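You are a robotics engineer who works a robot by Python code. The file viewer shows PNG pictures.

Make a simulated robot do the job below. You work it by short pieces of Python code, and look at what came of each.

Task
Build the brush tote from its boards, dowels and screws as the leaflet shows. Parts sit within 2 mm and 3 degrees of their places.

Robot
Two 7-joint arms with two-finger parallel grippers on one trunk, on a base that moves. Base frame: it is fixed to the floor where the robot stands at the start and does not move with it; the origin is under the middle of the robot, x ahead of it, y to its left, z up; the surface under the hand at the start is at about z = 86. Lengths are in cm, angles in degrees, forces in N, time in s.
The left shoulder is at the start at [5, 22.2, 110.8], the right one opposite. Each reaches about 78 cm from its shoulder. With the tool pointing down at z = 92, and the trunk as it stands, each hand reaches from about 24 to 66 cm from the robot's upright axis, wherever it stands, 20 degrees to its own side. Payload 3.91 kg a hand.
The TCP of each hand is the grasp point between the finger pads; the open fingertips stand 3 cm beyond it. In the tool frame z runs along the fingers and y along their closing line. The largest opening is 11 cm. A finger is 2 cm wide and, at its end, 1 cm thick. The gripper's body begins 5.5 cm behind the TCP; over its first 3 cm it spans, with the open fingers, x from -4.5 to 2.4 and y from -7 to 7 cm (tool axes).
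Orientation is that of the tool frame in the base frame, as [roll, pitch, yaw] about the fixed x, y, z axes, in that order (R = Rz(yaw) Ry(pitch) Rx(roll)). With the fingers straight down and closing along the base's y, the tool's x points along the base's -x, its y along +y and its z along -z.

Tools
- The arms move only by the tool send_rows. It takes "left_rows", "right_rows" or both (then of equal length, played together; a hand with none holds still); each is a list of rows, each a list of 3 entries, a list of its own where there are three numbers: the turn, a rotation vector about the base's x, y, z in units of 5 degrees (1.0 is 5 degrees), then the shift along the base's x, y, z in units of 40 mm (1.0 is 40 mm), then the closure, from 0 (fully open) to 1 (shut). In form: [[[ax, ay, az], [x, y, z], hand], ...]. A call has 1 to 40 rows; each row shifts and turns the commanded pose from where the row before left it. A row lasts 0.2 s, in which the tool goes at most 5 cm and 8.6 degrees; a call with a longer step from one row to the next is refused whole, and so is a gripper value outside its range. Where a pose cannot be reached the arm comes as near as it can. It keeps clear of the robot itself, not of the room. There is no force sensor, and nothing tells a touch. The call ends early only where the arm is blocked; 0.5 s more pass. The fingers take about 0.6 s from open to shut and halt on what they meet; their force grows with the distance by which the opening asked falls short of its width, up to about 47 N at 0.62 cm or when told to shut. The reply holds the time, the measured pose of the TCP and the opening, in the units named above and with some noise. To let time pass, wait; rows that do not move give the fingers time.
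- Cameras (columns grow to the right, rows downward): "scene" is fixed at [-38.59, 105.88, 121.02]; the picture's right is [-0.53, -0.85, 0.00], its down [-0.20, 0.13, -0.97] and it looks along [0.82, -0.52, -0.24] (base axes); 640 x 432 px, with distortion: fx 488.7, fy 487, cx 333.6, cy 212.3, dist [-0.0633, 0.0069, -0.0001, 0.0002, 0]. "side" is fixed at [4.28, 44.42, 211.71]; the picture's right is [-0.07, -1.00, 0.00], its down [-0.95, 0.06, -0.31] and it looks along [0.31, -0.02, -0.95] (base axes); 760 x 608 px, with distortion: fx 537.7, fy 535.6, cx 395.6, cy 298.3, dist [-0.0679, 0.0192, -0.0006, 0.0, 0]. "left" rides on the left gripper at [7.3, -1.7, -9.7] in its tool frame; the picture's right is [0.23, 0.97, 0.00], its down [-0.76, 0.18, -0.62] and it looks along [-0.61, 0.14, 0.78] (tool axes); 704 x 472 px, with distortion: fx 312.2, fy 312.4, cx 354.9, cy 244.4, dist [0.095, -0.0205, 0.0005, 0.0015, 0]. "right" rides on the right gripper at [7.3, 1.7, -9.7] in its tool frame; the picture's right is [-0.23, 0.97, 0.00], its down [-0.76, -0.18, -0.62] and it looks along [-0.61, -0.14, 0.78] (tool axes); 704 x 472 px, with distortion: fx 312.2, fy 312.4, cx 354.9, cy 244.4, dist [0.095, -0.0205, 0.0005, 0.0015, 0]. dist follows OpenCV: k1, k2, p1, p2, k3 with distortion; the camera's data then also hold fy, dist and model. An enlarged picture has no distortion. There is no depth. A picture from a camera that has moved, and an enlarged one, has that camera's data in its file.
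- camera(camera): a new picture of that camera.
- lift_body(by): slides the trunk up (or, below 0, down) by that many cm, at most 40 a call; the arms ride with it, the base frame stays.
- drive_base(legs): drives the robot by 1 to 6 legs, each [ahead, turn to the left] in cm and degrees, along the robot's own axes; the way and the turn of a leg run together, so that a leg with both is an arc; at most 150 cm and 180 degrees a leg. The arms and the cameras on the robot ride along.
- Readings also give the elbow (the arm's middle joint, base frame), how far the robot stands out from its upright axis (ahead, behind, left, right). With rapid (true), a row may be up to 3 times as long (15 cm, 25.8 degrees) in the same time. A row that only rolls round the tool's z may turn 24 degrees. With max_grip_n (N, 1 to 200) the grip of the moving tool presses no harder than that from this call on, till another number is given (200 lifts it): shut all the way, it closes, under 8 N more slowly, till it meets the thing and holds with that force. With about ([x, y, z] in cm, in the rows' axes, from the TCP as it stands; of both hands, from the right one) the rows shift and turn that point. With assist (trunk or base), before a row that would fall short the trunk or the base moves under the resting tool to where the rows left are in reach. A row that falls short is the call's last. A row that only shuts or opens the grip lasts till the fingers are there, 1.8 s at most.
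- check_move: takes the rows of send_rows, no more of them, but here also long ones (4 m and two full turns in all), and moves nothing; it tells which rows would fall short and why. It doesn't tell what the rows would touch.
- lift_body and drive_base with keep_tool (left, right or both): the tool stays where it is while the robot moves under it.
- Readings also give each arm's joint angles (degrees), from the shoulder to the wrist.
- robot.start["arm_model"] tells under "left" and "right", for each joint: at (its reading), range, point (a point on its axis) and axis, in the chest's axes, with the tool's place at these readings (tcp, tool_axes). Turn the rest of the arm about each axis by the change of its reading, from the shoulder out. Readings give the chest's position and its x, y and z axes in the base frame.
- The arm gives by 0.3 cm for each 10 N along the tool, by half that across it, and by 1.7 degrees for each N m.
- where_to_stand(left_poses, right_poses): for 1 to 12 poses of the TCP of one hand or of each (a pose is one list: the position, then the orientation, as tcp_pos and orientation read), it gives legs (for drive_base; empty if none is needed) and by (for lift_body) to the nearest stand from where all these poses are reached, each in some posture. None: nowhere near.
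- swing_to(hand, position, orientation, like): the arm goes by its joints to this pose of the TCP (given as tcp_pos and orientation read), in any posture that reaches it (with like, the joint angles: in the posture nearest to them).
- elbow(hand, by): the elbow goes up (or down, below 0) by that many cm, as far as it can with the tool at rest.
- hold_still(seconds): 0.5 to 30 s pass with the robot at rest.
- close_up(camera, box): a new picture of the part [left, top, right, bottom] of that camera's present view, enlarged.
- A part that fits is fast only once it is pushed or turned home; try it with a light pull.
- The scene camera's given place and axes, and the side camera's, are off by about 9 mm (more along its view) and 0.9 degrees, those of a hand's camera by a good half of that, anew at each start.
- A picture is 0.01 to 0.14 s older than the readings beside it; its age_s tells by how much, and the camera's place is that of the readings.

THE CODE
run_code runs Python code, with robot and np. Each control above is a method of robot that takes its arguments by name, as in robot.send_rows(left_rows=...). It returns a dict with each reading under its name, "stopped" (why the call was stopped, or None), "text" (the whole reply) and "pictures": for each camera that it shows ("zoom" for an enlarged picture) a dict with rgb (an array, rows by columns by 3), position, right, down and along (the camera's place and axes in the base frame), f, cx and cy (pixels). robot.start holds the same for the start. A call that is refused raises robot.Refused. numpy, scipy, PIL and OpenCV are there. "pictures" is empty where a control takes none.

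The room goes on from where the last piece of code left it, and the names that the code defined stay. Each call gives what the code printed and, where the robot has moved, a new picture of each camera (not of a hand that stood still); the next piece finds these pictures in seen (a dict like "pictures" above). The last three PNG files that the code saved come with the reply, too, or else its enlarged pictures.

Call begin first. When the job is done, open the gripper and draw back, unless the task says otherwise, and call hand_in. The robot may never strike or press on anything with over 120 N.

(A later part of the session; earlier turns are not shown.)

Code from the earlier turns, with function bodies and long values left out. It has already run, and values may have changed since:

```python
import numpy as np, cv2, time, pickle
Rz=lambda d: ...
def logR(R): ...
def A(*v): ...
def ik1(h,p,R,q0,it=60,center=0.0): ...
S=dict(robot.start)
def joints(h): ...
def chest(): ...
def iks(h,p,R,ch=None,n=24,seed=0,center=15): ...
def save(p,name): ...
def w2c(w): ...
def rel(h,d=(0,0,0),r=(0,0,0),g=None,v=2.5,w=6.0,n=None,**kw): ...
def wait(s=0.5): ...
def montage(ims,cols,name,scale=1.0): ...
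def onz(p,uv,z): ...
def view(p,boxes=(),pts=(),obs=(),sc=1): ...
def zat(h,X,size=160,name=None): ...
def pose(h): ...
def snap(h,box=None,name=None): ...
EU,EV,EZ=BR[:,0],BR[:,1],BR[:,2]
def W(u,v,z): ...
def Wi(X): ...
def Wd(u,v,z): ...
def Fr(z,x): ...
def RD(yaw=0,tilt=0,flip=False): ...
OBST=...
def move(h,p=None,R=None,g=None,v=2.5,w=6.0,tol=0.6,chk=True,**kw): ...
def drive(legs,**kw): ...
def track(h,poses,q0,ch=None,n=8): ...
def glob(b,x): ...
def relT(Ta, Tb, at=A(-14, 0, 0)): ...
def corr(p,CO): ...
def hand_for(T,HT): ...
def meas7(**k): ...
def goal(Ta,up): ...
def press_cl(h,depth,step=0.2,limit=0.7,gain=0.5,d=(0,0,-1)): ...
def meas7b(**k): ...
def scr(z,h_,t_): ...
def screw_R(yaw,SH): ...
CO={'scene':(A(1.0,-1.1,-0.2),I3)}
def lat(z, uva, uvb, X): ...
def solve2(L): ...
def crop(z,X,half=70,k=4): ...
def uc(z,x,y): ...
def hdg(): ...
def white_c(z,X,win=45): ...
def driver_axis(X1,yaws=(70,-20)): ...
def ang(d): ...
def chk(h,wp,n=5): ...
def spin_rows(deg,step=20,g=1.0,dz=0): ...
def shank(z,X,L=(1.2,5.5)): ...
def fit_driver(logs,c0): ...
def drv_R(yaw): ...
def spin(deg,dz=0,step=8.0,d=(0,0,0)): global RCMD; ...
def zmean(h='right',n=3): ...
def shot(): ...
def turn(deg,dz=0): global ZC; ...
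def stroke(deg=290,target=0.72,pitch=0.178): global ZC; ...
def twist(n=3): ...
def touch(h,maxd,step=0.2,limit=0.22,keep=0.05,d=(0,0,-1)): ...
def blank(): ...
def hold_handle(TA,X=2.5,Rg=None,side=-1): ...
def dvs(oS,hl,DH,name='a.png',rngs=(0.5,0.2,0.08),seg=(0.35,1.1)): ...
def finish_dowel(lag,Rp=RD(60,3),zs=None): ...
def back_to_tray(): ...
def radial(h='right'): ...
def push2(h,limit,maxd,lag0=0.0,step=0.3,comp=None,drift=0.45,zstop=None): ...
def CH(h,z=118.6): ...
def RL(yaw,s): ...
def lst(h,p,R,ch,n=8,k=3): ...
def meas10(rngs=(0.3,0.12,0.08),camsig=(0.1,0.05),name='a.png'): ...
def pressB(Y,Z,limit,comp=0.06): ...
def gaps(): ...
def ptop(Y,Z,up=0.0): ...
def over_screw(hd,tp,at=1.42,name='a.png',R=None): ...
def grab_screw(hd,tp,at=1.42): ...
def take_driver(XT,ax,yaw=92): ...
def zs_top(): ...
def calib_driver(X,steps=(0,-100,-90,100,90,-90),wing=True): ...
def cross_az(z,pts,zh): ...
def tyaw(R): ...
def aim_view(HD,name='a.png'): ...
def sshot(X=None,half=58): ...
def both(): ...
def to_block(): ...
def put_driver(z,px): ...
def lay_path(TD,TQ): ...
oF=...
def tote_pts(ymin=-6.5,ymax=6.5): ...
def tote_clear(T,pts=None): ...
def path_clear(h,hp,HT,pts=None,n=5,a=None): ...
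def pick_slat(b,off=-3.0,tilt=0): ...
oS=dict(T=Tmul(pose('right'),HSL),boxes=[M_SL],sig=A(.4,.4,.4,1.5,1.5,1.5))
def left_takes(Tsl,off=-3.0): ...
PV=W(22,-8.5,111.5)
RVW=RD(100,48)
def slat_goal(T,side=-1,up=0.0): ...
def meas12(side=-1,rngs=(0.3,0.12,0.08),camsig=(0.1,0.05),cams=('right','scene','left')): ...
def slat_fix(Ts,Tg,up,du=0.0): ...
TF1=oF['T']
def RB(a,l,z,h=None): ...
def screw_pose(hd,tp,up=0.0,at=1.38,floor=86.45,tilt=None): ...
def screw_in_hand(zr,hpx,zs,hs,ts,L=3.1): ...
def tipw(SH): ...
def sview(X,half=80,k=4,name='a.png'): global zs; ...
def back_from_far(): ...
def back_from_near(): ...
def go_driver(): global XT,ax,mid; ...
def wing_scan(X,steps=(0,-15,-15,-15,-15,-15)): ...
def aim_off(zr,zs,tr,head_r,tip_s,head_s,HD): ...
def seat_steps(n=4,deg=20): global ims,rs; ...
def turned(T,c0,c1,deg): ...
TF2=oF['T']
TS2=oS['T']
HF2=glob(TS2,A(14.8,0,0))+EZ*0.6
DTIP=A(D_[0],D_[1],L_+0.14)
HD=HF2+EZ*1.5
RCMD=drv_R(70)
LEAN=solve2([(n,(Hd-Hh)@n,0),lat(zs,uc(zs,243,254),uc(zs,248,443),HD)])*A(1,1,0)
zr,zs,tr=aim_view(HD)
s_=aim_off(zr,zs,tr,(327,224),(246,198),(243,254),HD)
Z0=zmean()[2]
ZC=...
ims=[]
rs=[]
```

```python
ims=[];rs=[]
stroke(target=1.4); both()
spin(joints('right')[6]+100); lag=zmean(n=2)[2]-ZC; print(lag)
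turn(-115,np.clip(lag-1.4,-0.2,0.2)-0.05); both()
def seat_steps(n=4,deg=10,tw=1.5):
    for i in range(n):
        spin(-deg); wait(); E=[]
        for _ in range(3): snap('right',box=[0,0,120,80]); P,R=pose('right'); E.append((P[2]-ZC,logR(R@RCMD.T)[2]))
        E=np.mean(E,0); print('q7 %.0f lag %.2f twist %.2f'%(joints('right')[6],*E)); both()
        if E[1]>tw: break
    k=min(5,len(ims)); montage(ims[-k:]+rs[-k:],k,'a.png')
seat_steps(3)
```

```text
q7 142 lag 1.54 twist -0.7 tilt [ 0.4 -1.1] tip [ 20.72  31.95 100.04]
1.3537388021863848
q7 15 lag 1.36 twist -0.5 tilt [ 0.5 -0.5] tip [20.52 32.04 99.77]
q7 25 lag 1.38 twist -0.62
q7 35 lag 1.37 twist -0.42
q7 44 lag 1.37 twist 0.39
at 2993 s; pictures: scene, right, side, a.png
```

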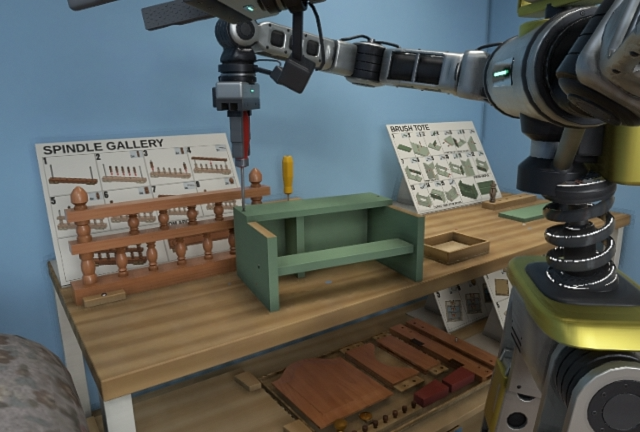

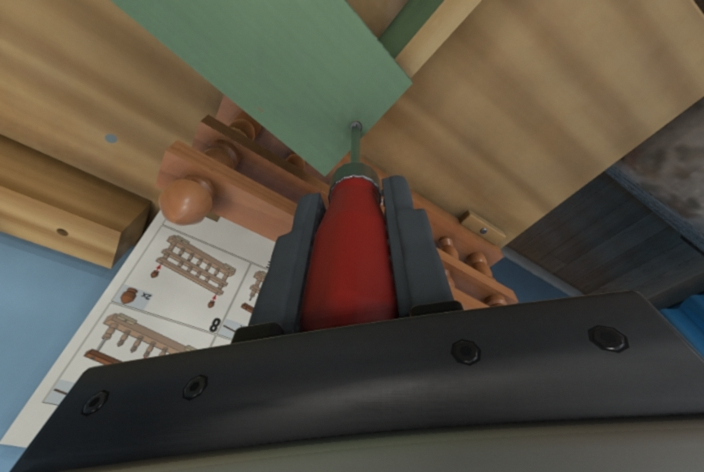

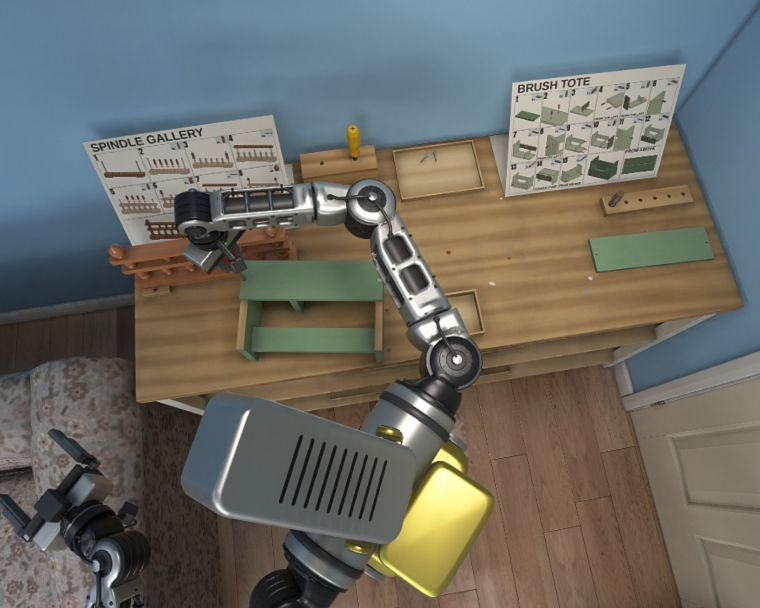

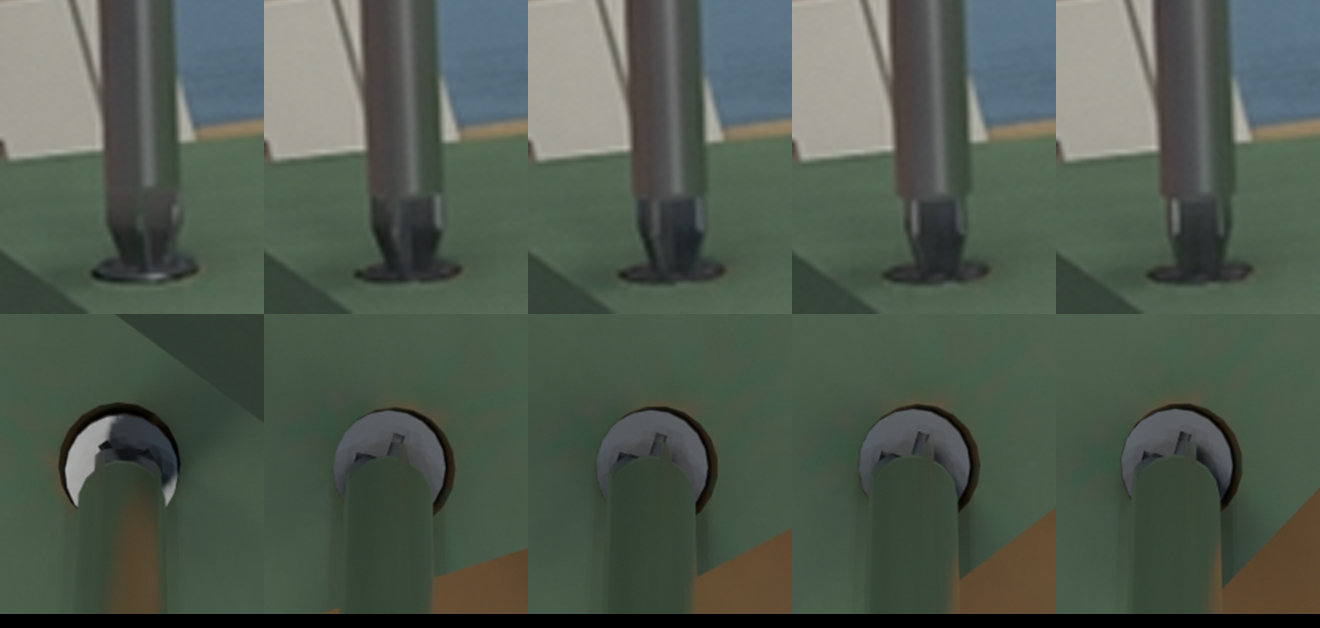

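```python
seat_steps(1,deg=8)
```

```text
q7 53 lag 1.35 twist -0.43
at 2994 s; pictures: scene, right, side, a.png
```

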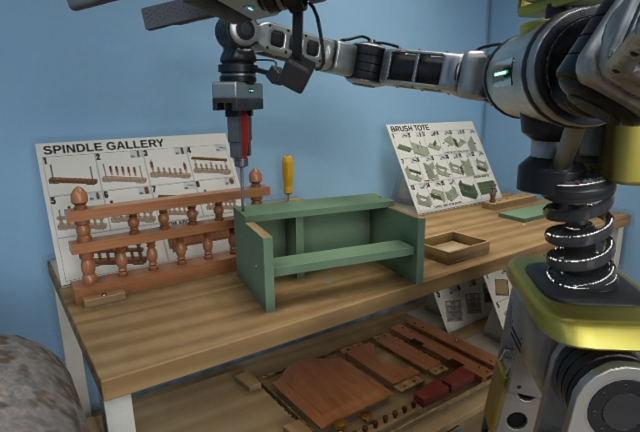

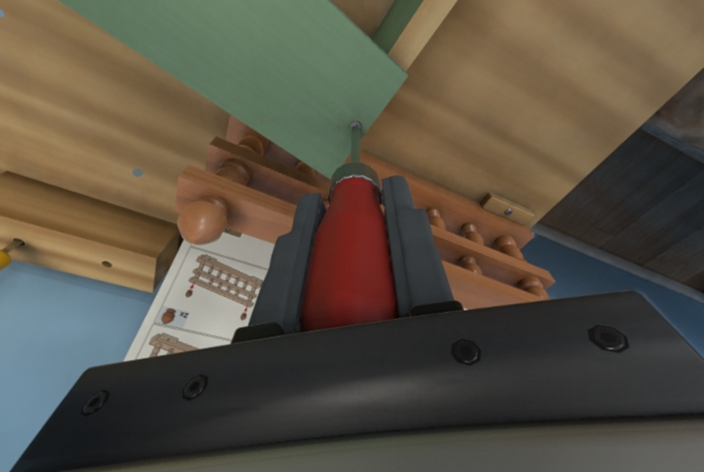

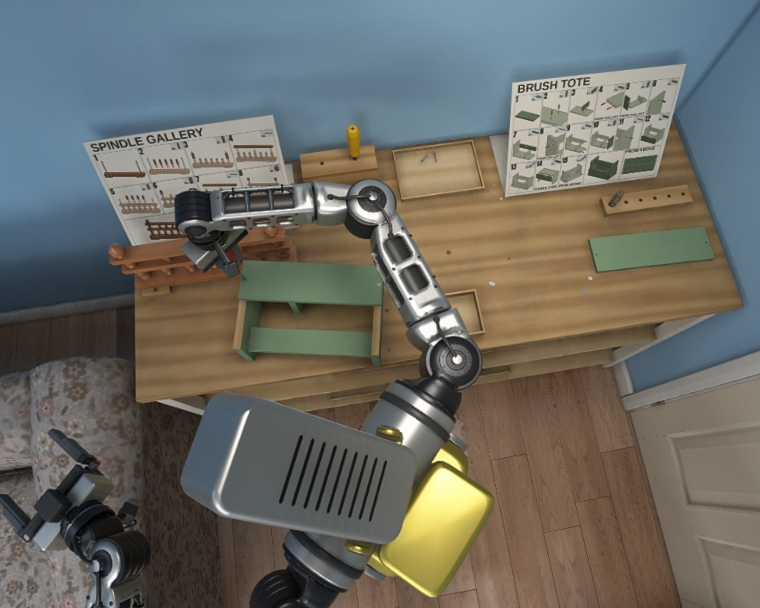

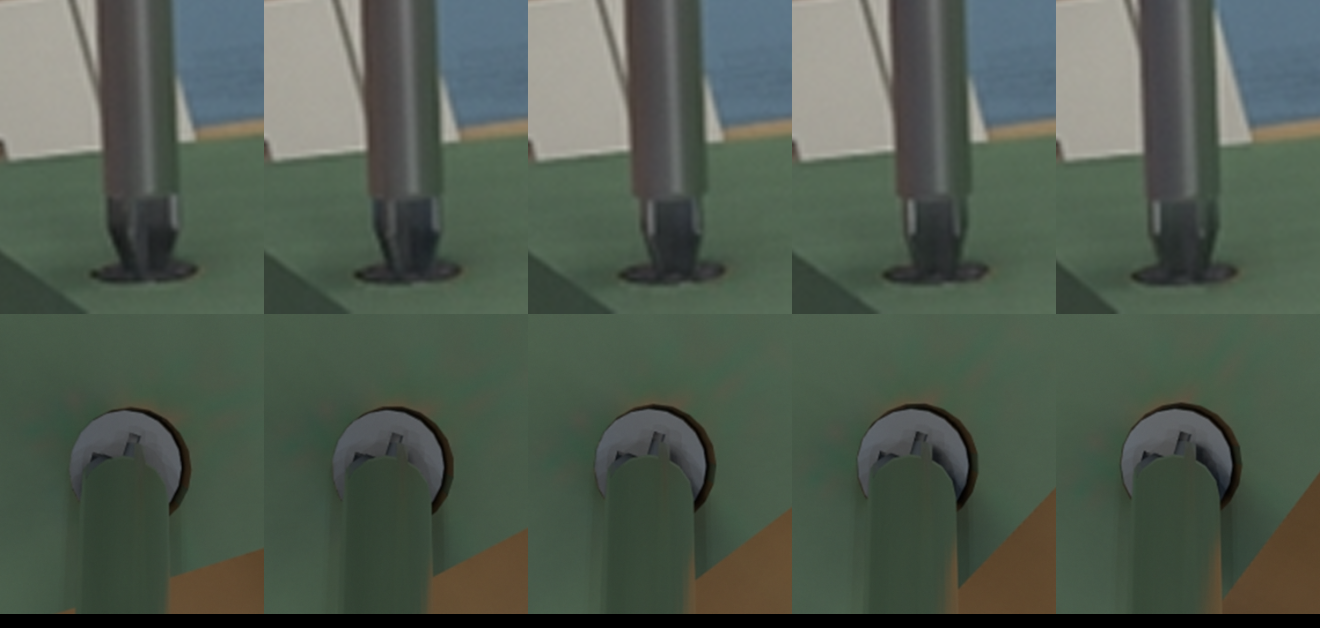

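```python
seat_steps(1,deg=5)
spin(3); rel('right',(0,0,1.4),v=0.5); rel('right',(0,0,2.5),v=1); wait()
zz=zat('right',HD-EZ*1.5,60); save(view(zz),'b.png')
```

```text
q7 58 lag 1.32 twist 0.18
at 2999 s; pictures: scene, right, side, a.png, b.png
```

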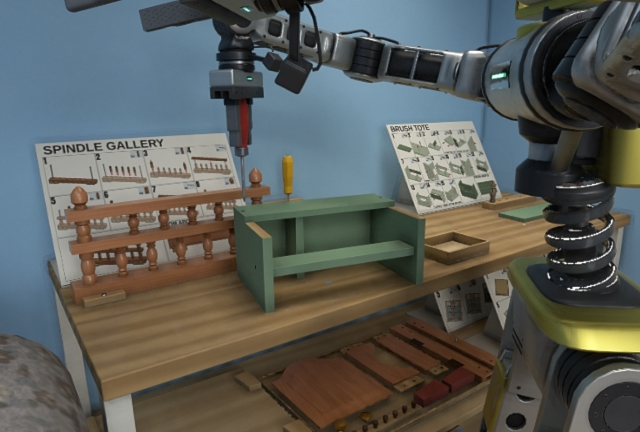

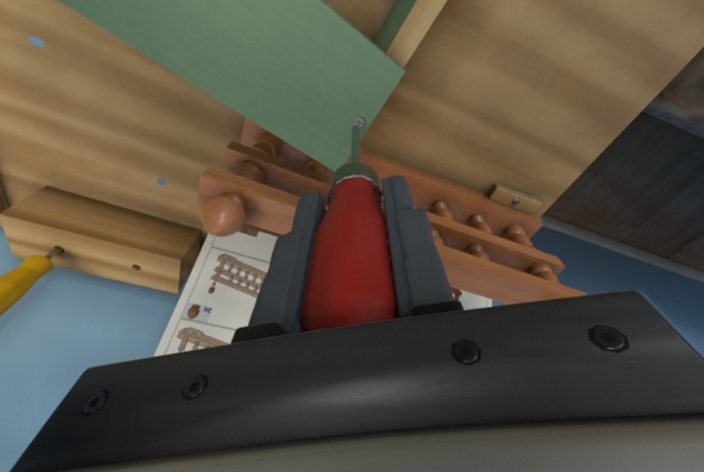

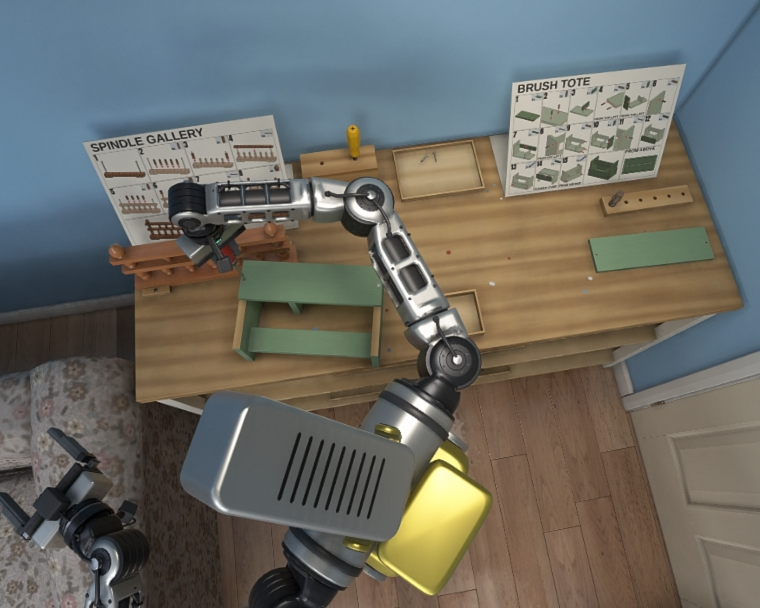

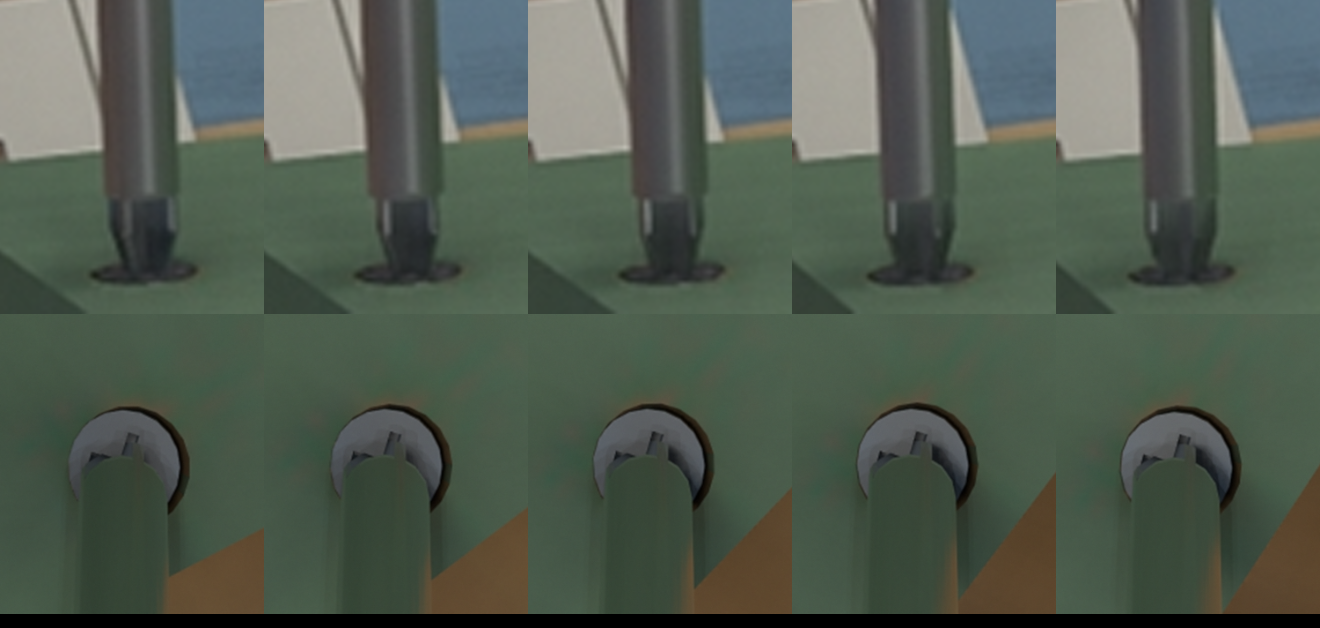

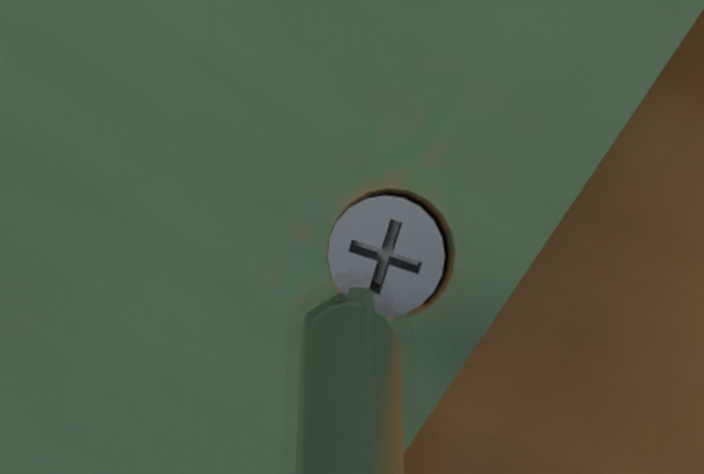

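```python
def return_driver():
    wp=[(W(19,22,119.5),RD(50,2)),(W(22,0,119.5),RD(45,5)),(W(28,-26,114),RD(40,3))]
    assert chk('right',wp)
    for P_,R_ in wp: move('right',P_,R_,v=3,w=8)
    wait(); drive([[0,80-hdg()]]); print(Wi(pose('right')[0]))
    return to_block()
z,Hx=return_driver()
```

```text
every row is in reach
robot [-28.4   6.1 123.3] 80.2 None
[ 36.314   9.96  113.995]
hole [51.8  12.23 92.8 ] (np.float64(0.3596678314566074), 0.009662817675138435, 0.7083333333333334) aim [51.61 12.38 92.8 ] tip z 95.12
at 3011 s; pictures: scene, right, left, side, a.png
```

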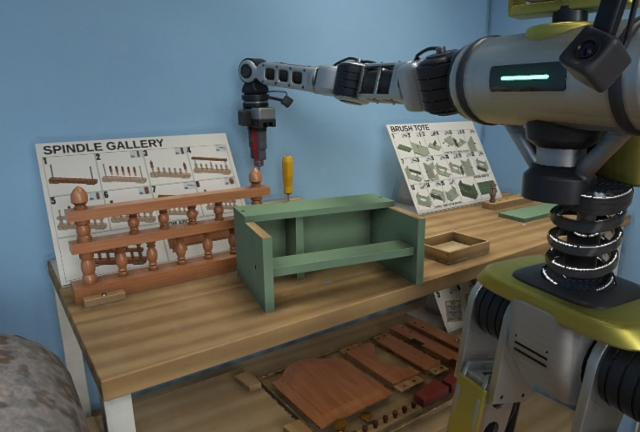

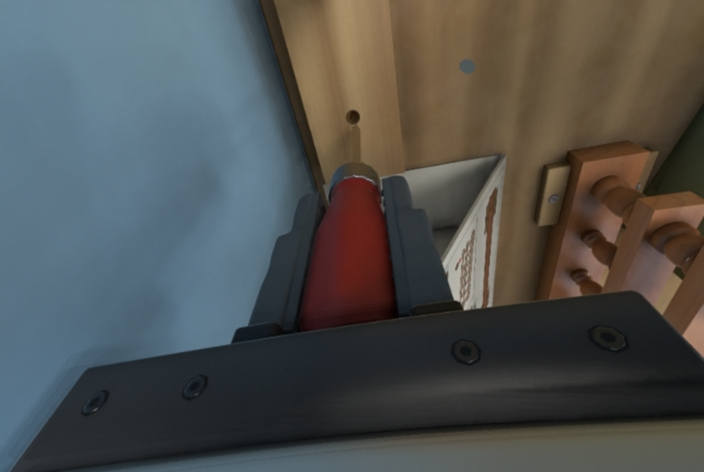

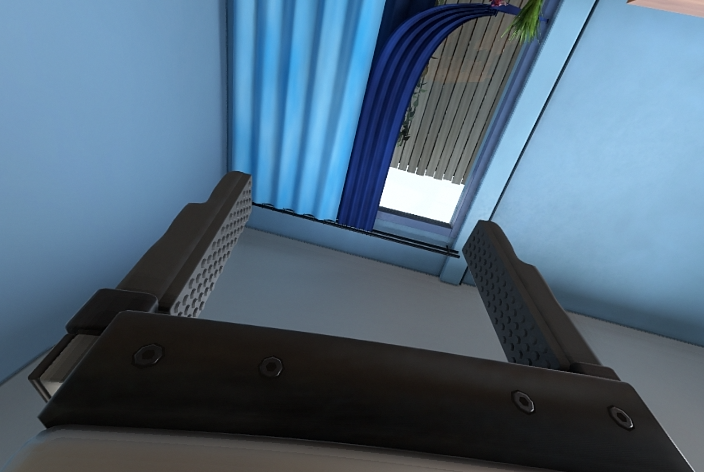

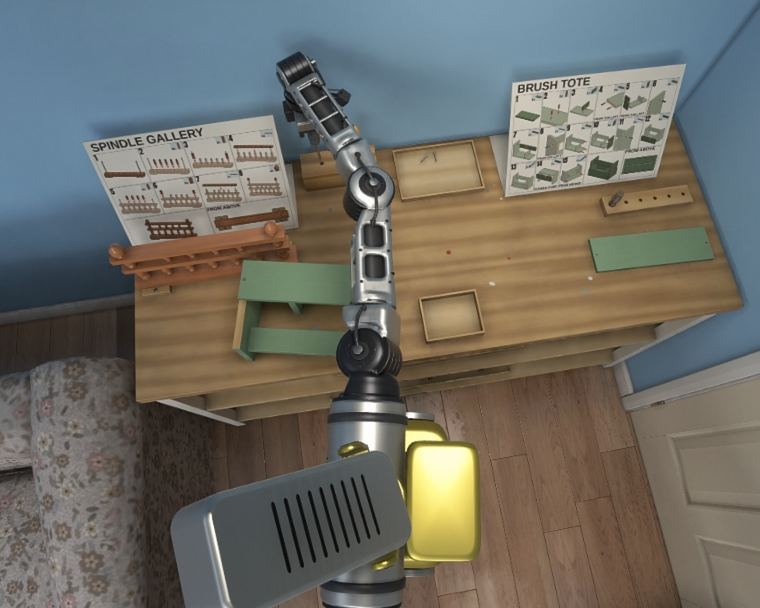

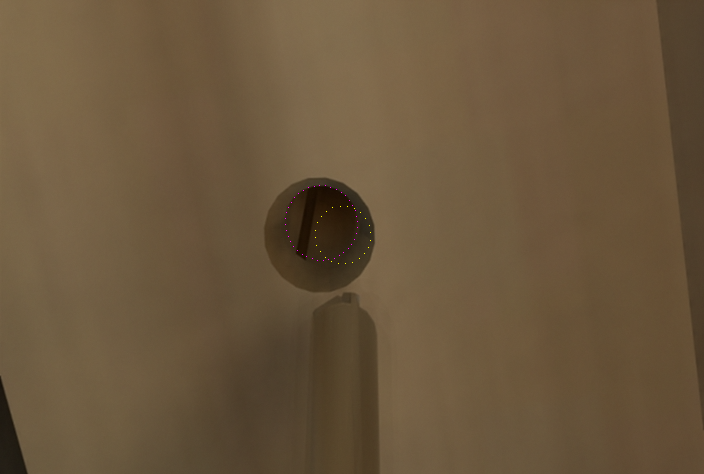

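```python
ok=put_driver(z,(320,234)); print(ok); blank()
```

```text
press (sent,lag): [(0.4, 0.02), (0.8, 0.11), (1.2, 0.05), (1.6, 0.01), (2.0, -0.02)] side [0.05 0.07 0.  ]
touch: sent 2.25 lag 0.64
right uvz [ 51.64  12.31 100.02] z [ 0.03  -0.021 -0.999] x [ 0.035 -0.999  0.022] w 2.67 q [ 59.  89. -74.  32. 100. -81. -70.] elb [ 24.   4. 123.]
True
at 3027 s; pictures: scene, right, side, c.png
```

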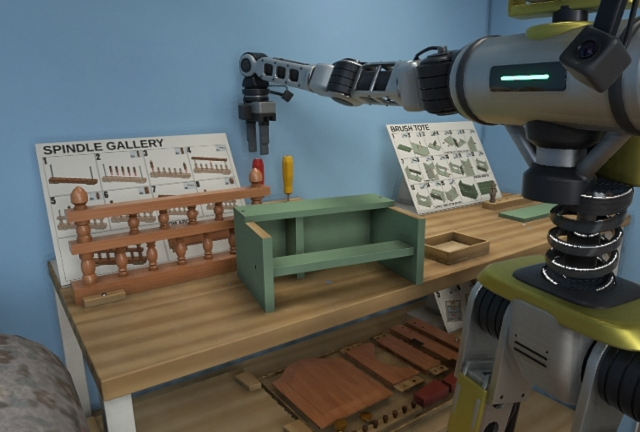

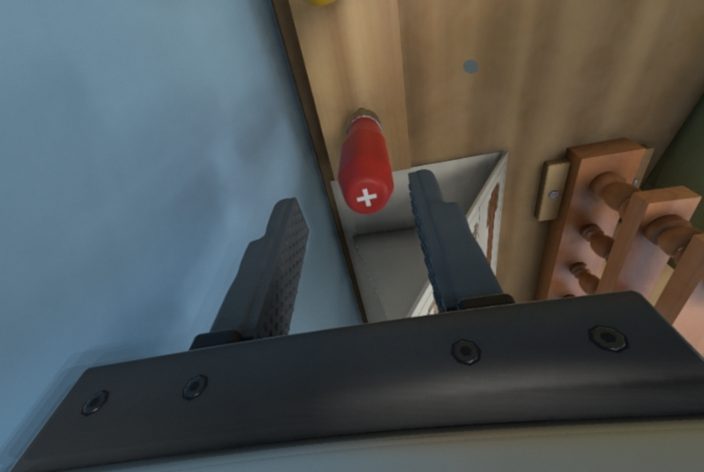

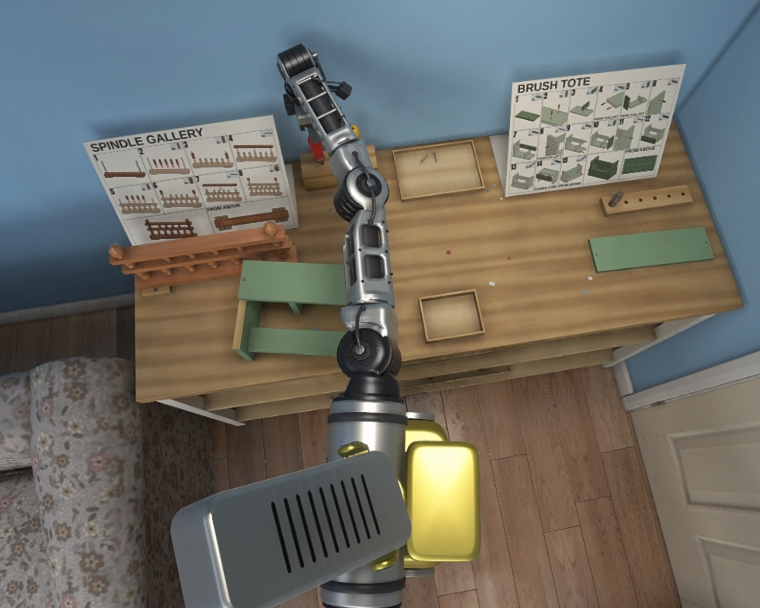

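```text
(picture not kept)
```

```python
move('right',W(46,10,114),RD(80,0),v=2,w=6); move('right',W(36,6,115),RD(70,3),g=0.0,v=3,w=8); wait()
drive([[0,35-hdg()]]); print(Wi(pose('right')[0]),joints('right'))
print(OBST); print({k:S[k] for k in S if 'stand' in k or 'out' in k or 'base' in k})
```

```text
robot [-28.6   6.  123. ] 34.9 None
[ 17.112 -39.598 114.939] [  79.6  129.   -67.6   93.4   99.5 -101.   -23. ]
{'bench': (0, 62, -84, 64, 0, 86.2), 'boards': (0, 40, -84, 64, 86, 87.8), 'gallery': (25, 35, 21, 64, 86, 107), 'leaf2': (38, 62, 19, 72, 86, 113), 'leaf': (40, 62, -78, -30, 86, 113), 'drivers': (46, 57, 0, 24, 86, 106), 'tray': (41, 58, -27, -2, 86, 89.5), 'tray2': (3, 15, -21, -5, 86, 89), 'spindle': (33, 40, -80, -52, 86, 95), 'wall': (62, 80, -200, 200, 0, 300), 'rwall': (-200, 80, -120, -88, 0, 300), 'asm': (0.5, 21, 1.2, 32.8, 86, 99.3)}
{'stands out': [49.2, 29.3, 57.3, 70.6], "right joints allow a turn about the tool's z of": [200.0, -150.0], "left joints allow a turn about the tool's z of": [250.0, -100.0], 'left hand out of reach, approached as far as the arm can': 'row 1', 'right hand out of reach, approached as far as the arm can': 'row 1'}
at 3033 s; pictures: scene, right, left, side
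```

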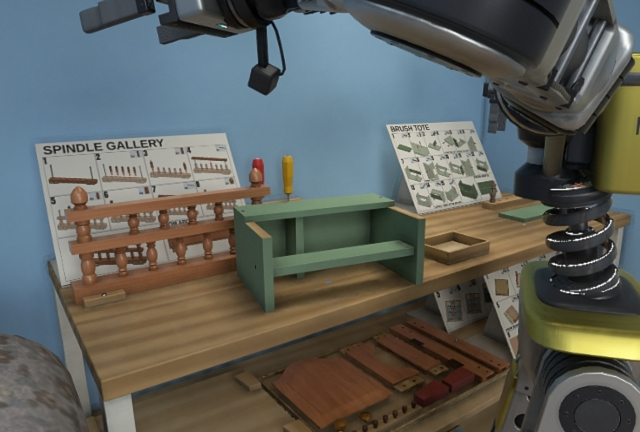

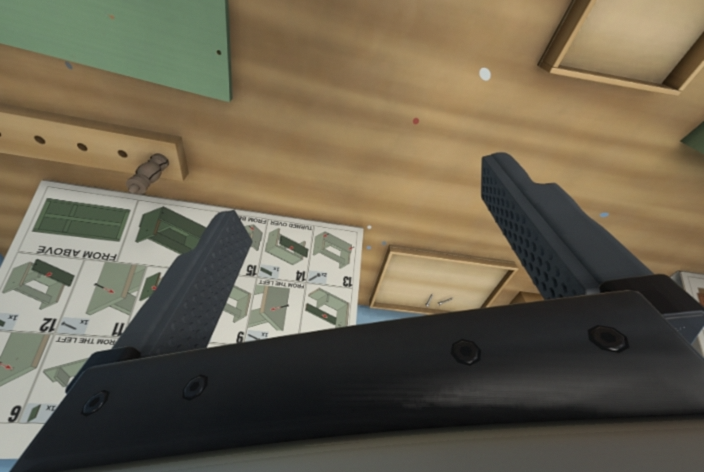

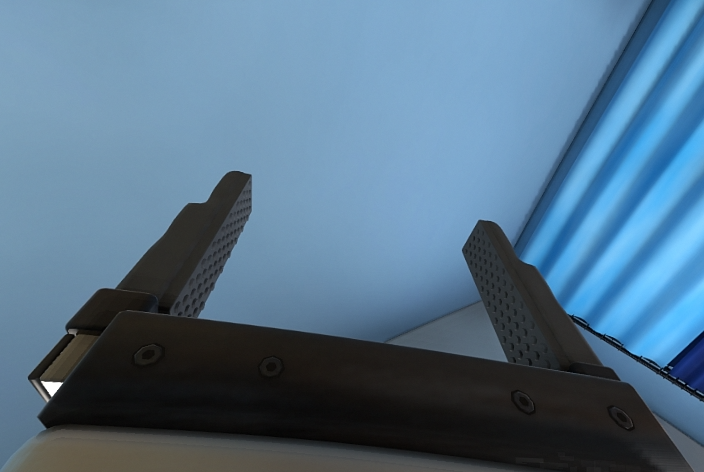

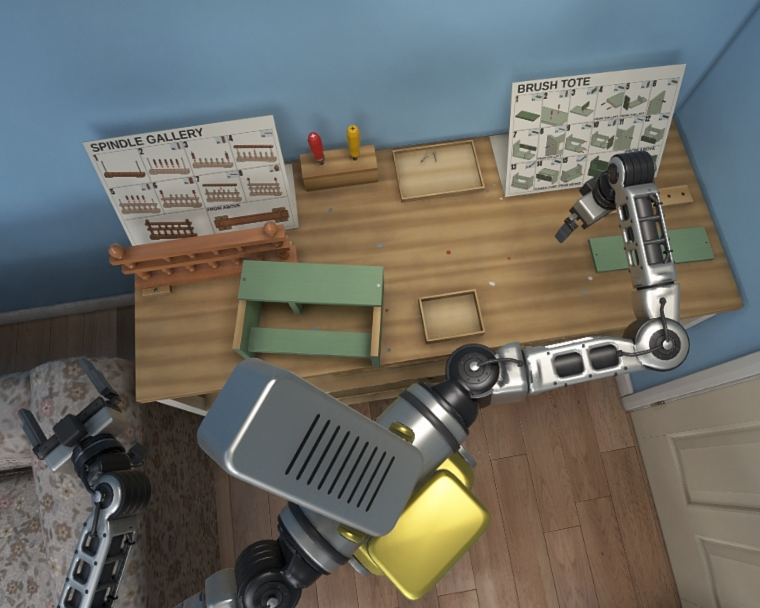

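```python
drive([[0,8-hdg()]],keep_tool='right')
wp=[(W(20,-22,114),RD(60,20)),(W(*Wi(PV))+Wd(-2,0,0),RVW)]
if chk('right',wp):
    for P_,R_ in wp: move('right',P_,R_,v=3,w=8)
wait()
Hf=HD-EZ*1.5
oF['T']=turned(TF2,HF2,HF2,-2.2); oS['T']=turned(TS2,HF2,HF2,-2.2)
Ts,Tg=meas12(rngs=(0.8,0.3,0.12,0.08),cams=('right','scene')); print(Wi(oF['T'][0])); relT(TF1,oF['T'])
sd=corr(snap('side'),CO); print([Wi(x).round(1) for x in onz(sd,[(137,402),(400,361),(742,307)],86.15)])
```

```text
robot [-28.6   6.  123. ] 8.200000000000001 None
every row is in reach
  jfit edges 863 pins 0 holes 0 med 0.008 inl 0.96
near  off [ 0.006 -0.07   0.077] turn [-0.1  -0.3   0.08]
far   off [-0.037 -0.061  0.057] turn [-0.1  -0.3   0.08]
[21.204 16.879 92.377]
  off [-1.227  0.226 -0.046] turn [  0.05   0.2  -11.1 ]
[array([-0.4, 64.3, 86.2]), array([ 0.6,  1.7, 86.2]), array([  1.3, -85.2,  86.2])]
at 3042 s; pictures: scene, right, left, side, a.png
```

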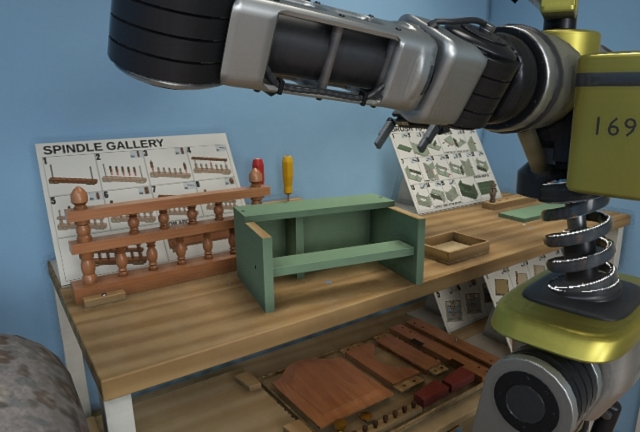

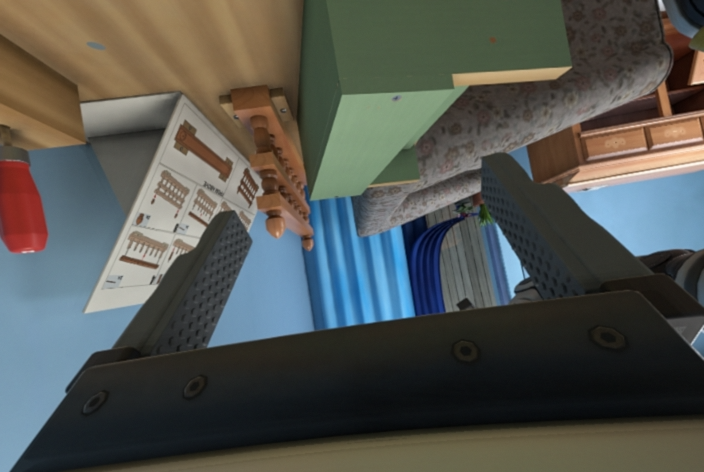

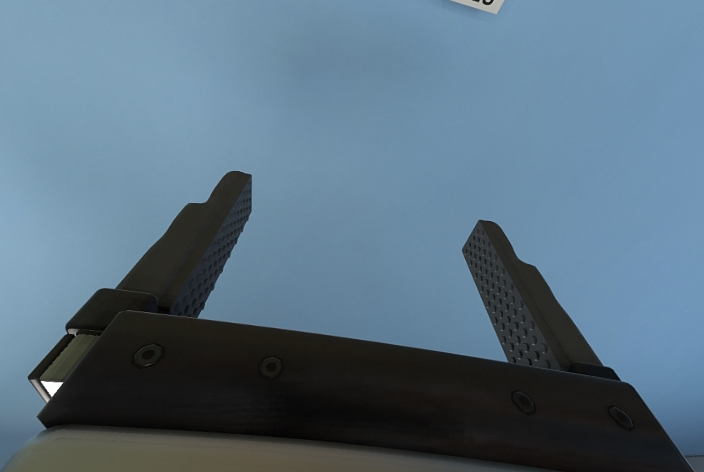

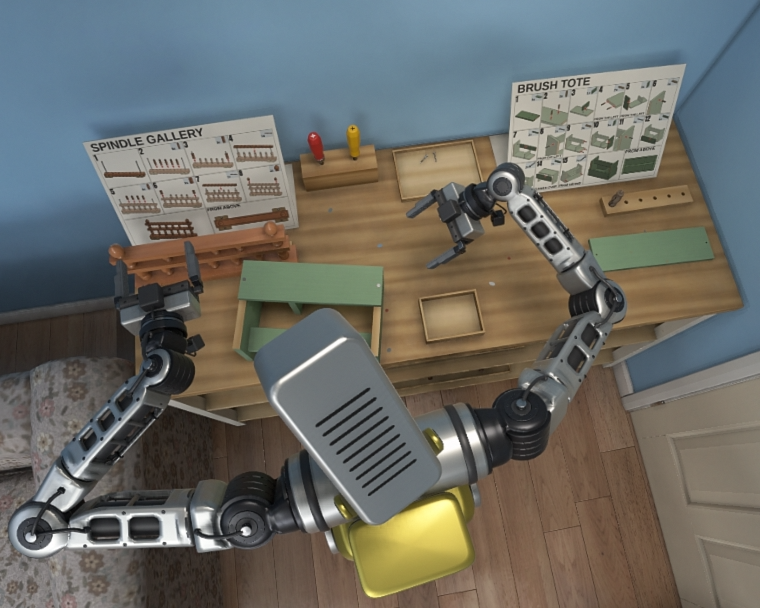

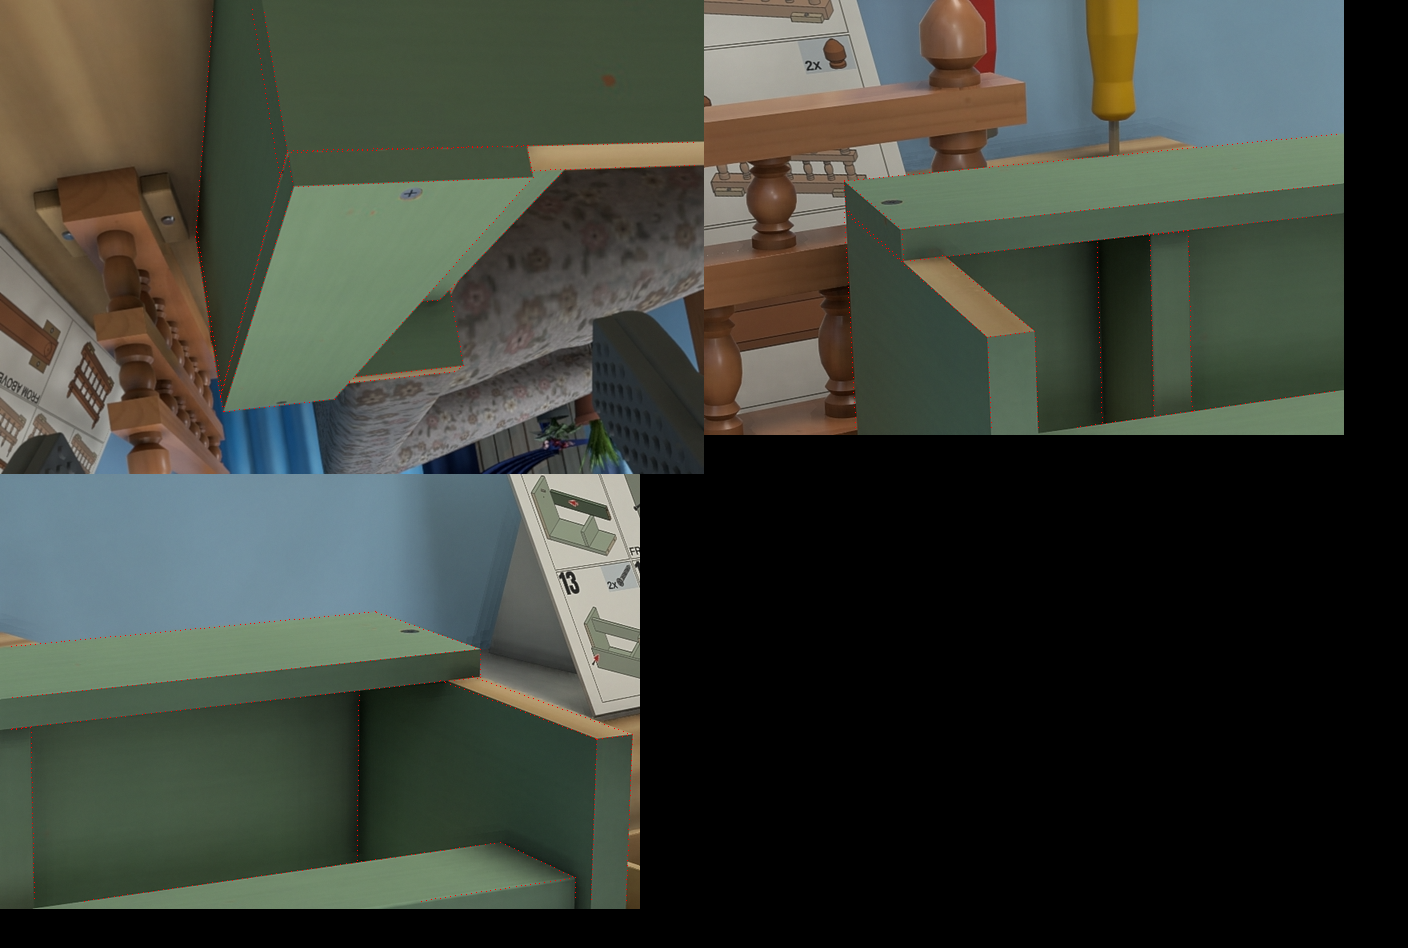

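```python
TF3=oF['T']
def hp_(u,v,z,yaw,pitch,s):
    c,s_=np.cos(np.radians(yaw)),np.sin(np.radians(yaw)); cp,sp=np.cos(np.radians(pitch)),np.sin(np.radians(pitch))
    return W(u,v,z),Fr((c*cp,s_*cp,-sp),(-s_*s,c*s,0))
def flip_path(s,sgn,yaw0=-8):
    P=[hp_(-6,21,92.6,yaw0,0,s),hp_(3,19,92.6,yaw0,0,s),hp_(3,19,95,yaw0,0,s),hp_(2,19,103.5,-4,30,s),hp_(3,19,107.5,0,60,s),hp_(5,19,107.5,0,90,s)]
    p,R=P[-1]
    for a in (60,120,180): P.append((p,Rz(sgn*a)@R))
    P+=[hp_(3,19,107.5,0,60,-s),hp_(2,18,104,0,30,-s),hp_(3.5,17,96,0,0,-s),hp_(3.5,17,93.8,0,0,-s),hp_(-5,17,93.8,0,0,-s)]
    return P
for cz in (123,116):
  ch=(W(-43.4,3.9,cz),Rz(4.6+8))
  for s in (1,-1):
    P=flip_path(s,1)
    for m,q,e in iks('left',*P[0],ch=ch,n=10)[:3]:
        r_=[]
        for sgn in (1,-1):
            o=track('left',flip_path(s,sgn),q,ch=ch,n=3); r_.append(min(x[0] for x in o))
        print(cz,s,int(m),q.round(0).astype(int).tolist(),Wi(e).round(0),r_)
```

```text
123 1 28 [-24, 13, -20, 115, -102, -8, 15] [-52.  31.  96.] [-1, -1]
123 1 28 [27, 48, -89, 115, -70, -64, 22] [-35.  48. 104.] [-1, -1]
123 1 24 [-27, 2, -12, 115, -69, 5, -25] [-53.  25.  96.] [-1, -1]
123 -1 28 [-26, 8, -16, 115, -131, -3, -139] [-53.  29.  96.] [-1, -1]
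123 -1 28 [21, 47, -82, 115, 108, 60, 20] [-36.  48. 103.] [-1, -1]
123 -1 28 [-27, 6, -14, 115, -20, 2, 108] [-53.  27.  96.] [-1, -1]
116 1 15 [33, 52, -89, 129, -60, -66, 12] [-34.  50.  99.] [0, -1]
116 1 15 [-27, 4, -14, 129, 10, -12, -103] [-53.  26.  89.] [-1, -1]
116 1 13 [-29, -10, -7, 129, -132, 20, 31] [-53.  20.  89.] [-1, -1]
116 -1 15 [-29, -5, -9, 129, -141, 16, -137] [-53.  22.  89.] [-1, -1]
116 -1 15 [27, 52, -82, 129, 120, 63, 9] [-35.  50.  98.] [-1, -1]
116 -1 15 [-24, 12, -18, 129, -25, -13, 117] [-53.  31.  89.] [-1, -1]
at 3042 s; pictures: none, as the robot has not moved
```

```python
ch=(W(-43.4,3.9,121),Rz(4.6+8))
for s,q in ((1,[45,55,-100,118,-55,-75,22]),(-1,[40,55,-95,118,120,70,20]),(-1,[40,55,-95,118,-60,-70,-160])):
    P=flip_path(s,1); c,Rc=ch; q,ok=ik1('left',Rc.T@(P[0][0]-c),Rc.T@P[0][1],np.array(q,float)); print('s',s,ok)
    for sgn in (1,-1):
        o=track('left',flip_path(s,sgn),q,ch=ch,n=3)
        print(' sgn',sgn); print('\n'.join('   %s'%(x,) for x in (o if sgn==1 else o[6:])))
```

```text
s 1 True
 sgn 1
   (25, [38, 49, -99, 119, -65, -70, 21])
   (29, [42, 39, -91, 106, -57, -61, 21])
   (34, [42, 40, -89, 110, -53, -60, 16])
   (15, [61, 41, -78, 129, 12, -78, -16])
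   (19, [79, 32, -71, 112, 58, -93, -25])
   (15, [90, 21, -80, 80, 89, -100, -40])
   (17, [96, 22, -88, 80, 95, -95, 20])
   (22, [100, 22, -94, 80, 99, -91, 80])
   (25, [103, 22, -99, 80, 102, -88, 139])
   (8, [103, 34, -100, 112, 71, -74, 164])
   (1, [61, 36, -77, 128, 10, -86, 166])
   (1, [14, 24, -54, 109, -58, -49, 171])
   (4, [-1, 9, -35, 105, -67, -29, 162])
   (13, [-25, -1, -24, 118, -80, -14, 159])
 sgn -1
   (17, [96, 22, -88, 80, 94, -95, -100])
   (12, [97, 22, -91, 80, 96, -93, -160])
   (-1, [92, 22, -82, 80, 90, -98, -172])
   (-1, [132, 21, -134, 112, 86, -45, -172])
   (7, [118, 20, -135, 128, 24, -69, -142])
   (10, [82, 18, -135, 109, -24, -95, -139])
   (16, [71, 23, -126, 105, -34, -90, -146])
   (16, [60, 29, -123, 118, -46, -99, -156])
s -1 True
 sgn 1
   (25, [33, 49, -94, 119, 114, 67, 20])
   (29, [38, 39, -86, 106, 122, 57, 19])
   (34, [37, 40, -82, 110, 125, 56, 13])
   (-1, [16, 7, -28, 129, 164, 82, -71])
   (-1, [35, -23, -8, 112, 157, 115, -98])
   (-1, [58, -23, 18, 84, 128, 115, -115])
   (-1, [59, -23, 18, 85, 127, 115, -56])
   (-1, [59, -23, 18, 85, 127, 115, 4])
   (-1, [59, -23, 18, 85, 127, 115, 64])
   (-1, [35, -23, -8, 112, 157, 115, 82])
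   (0, [8, -13, -21, 128, 162, 80, 93])
   (4, [-9, -7, -21, 109, 133, 16, 126])
   (14, [-10, -9, -18, 105, 126, 11, 132])
   (12, [-29, -11, -18, 118, 120, 3, 132])
 sgn -1
   (-1, [58, -23, 16, 84, 131, 115, -172])
   (-1, [56, -13, -6, 88, 164, 115, -172])
   (-1, [41, 12, -7, 133, 164, 115, -172])
   (-1, [61, 49, -52, 144, 164, 95, -172])
   (-1, [77, 40, -94, 134, 164, 84, -172])
   (-1, [62, 30, -111, 109, 141, 84, -158])
   (15, [59, 29, -110, 105, 138, 82, -156])
   (10, [52, 33, -114, 118, 129, 93, -162])
s -1 True
 sgn 1
   (13, [40, 48, -102, 119, -64, -71, -158])
   (15, [51, 38, -102, 105, -53, -66, -155])
   (17, [58, 39, -108, 110, -49, -70, -155])
   (6, [99, 37, -118, 129, 17, -71, -166])
   (-1, [135, 18, -137, 112, 88, -42, -172])
   (-1, [93, 22, -85, 80, 92, -97, -172])
   (-1, [95, 22, -86, 80, 93, -96, -160])
   (20, [99, 22, -92, 80, 98, -92, -100])
   (24, [102, 22, -97, 80, 101, -89, -41])
   (32, [105, 34, -101, 112, 71, -73, -15])
   (16, [92, 35, -109, 128, 19, -79, 11])
   (19, [65, 29, -114, 109, -38, -85, 24])
   (31, [56, 30, -107, 105, -44, -80, 22])
   (26, [43, 35, -104, 118, -56, -87, 14])
 sgn -1
   (-1, [92, 22, -82, 80, 90, -99, -172])
   (-1, [92, 22, -82, 80, 90, -99, -172])
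   (17, [96, 22, -88, 80, 95, -95, -40])
   (27, [98, 35, -94, 112, 68, -78, -17])
   (16, [87, 36, -104, 128, 18, -80, 7])
   (19, [62, 30, -111, 109, -39, -84, 22])
   (33, [54, 30, -105, 105, -45, -79, 21])
   (26, [42, 36, -103, 118, -56, -86, 13])
at 3042 s; pictures: none, as the robot has not moved
```

```python
move('right',W(24,-22,110),RD(100,45),v=3,w=8); wait()
drive([[-15,0]]); print(Wi(chest()[0]),hdg(),Wi(pose('left')[0]),Wi(pose('right')[0]))
zt=-TF3[1][:,2]; yw0=np.degrees(np.arctan2(zt@EV,zt@EU)); Pg=Wi(glob(TF3,A(0.3,0,17.4))); print(yw0,Pg)
wp=[hp_(-3,34,114,yw0,0,1),hp_(*(Wi(glob(TF3,A(0.3,0,27)))+A(0,0,5)),yw0,0,1),hp_(*Wi(glob(TF3,A(0.3,0,24.5))),yw0,0,1),hp_(*Pg,yw0,0,1)]
if chk('left',wp):
    for P_,R_ in wp[:3]: move('left',P_,R_,g=w2c(4.5),v=2.5,w=7); print(joints('left'),Wi(S['left_elbow']).round(0))
    wait()
```

```text
robot [-43.8   3.9 123.1] 8.1 None
[-43.788   3.904 123.1  ] 8.1 [ -2.068  37.614 129.089] [  8.763 -24.338 110.27 ]
-11.750873075324462 [ 4.229 20.716 92.425]
every row is in reach
[  90.7   85.5 -114.5  137.6  -38.5  -38.2   25.4] [-42.  56. 122.]
[  64.    50.5 -123.8  123.8  -58.5  -74.7   31. ] [-27.  51. 113.]
[  59.5   42.9 -123.   110.   -60.2  -74.5   37.2] [-25.  48. 110.]
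at 3053 s; pictures: scene, right, left, side
```

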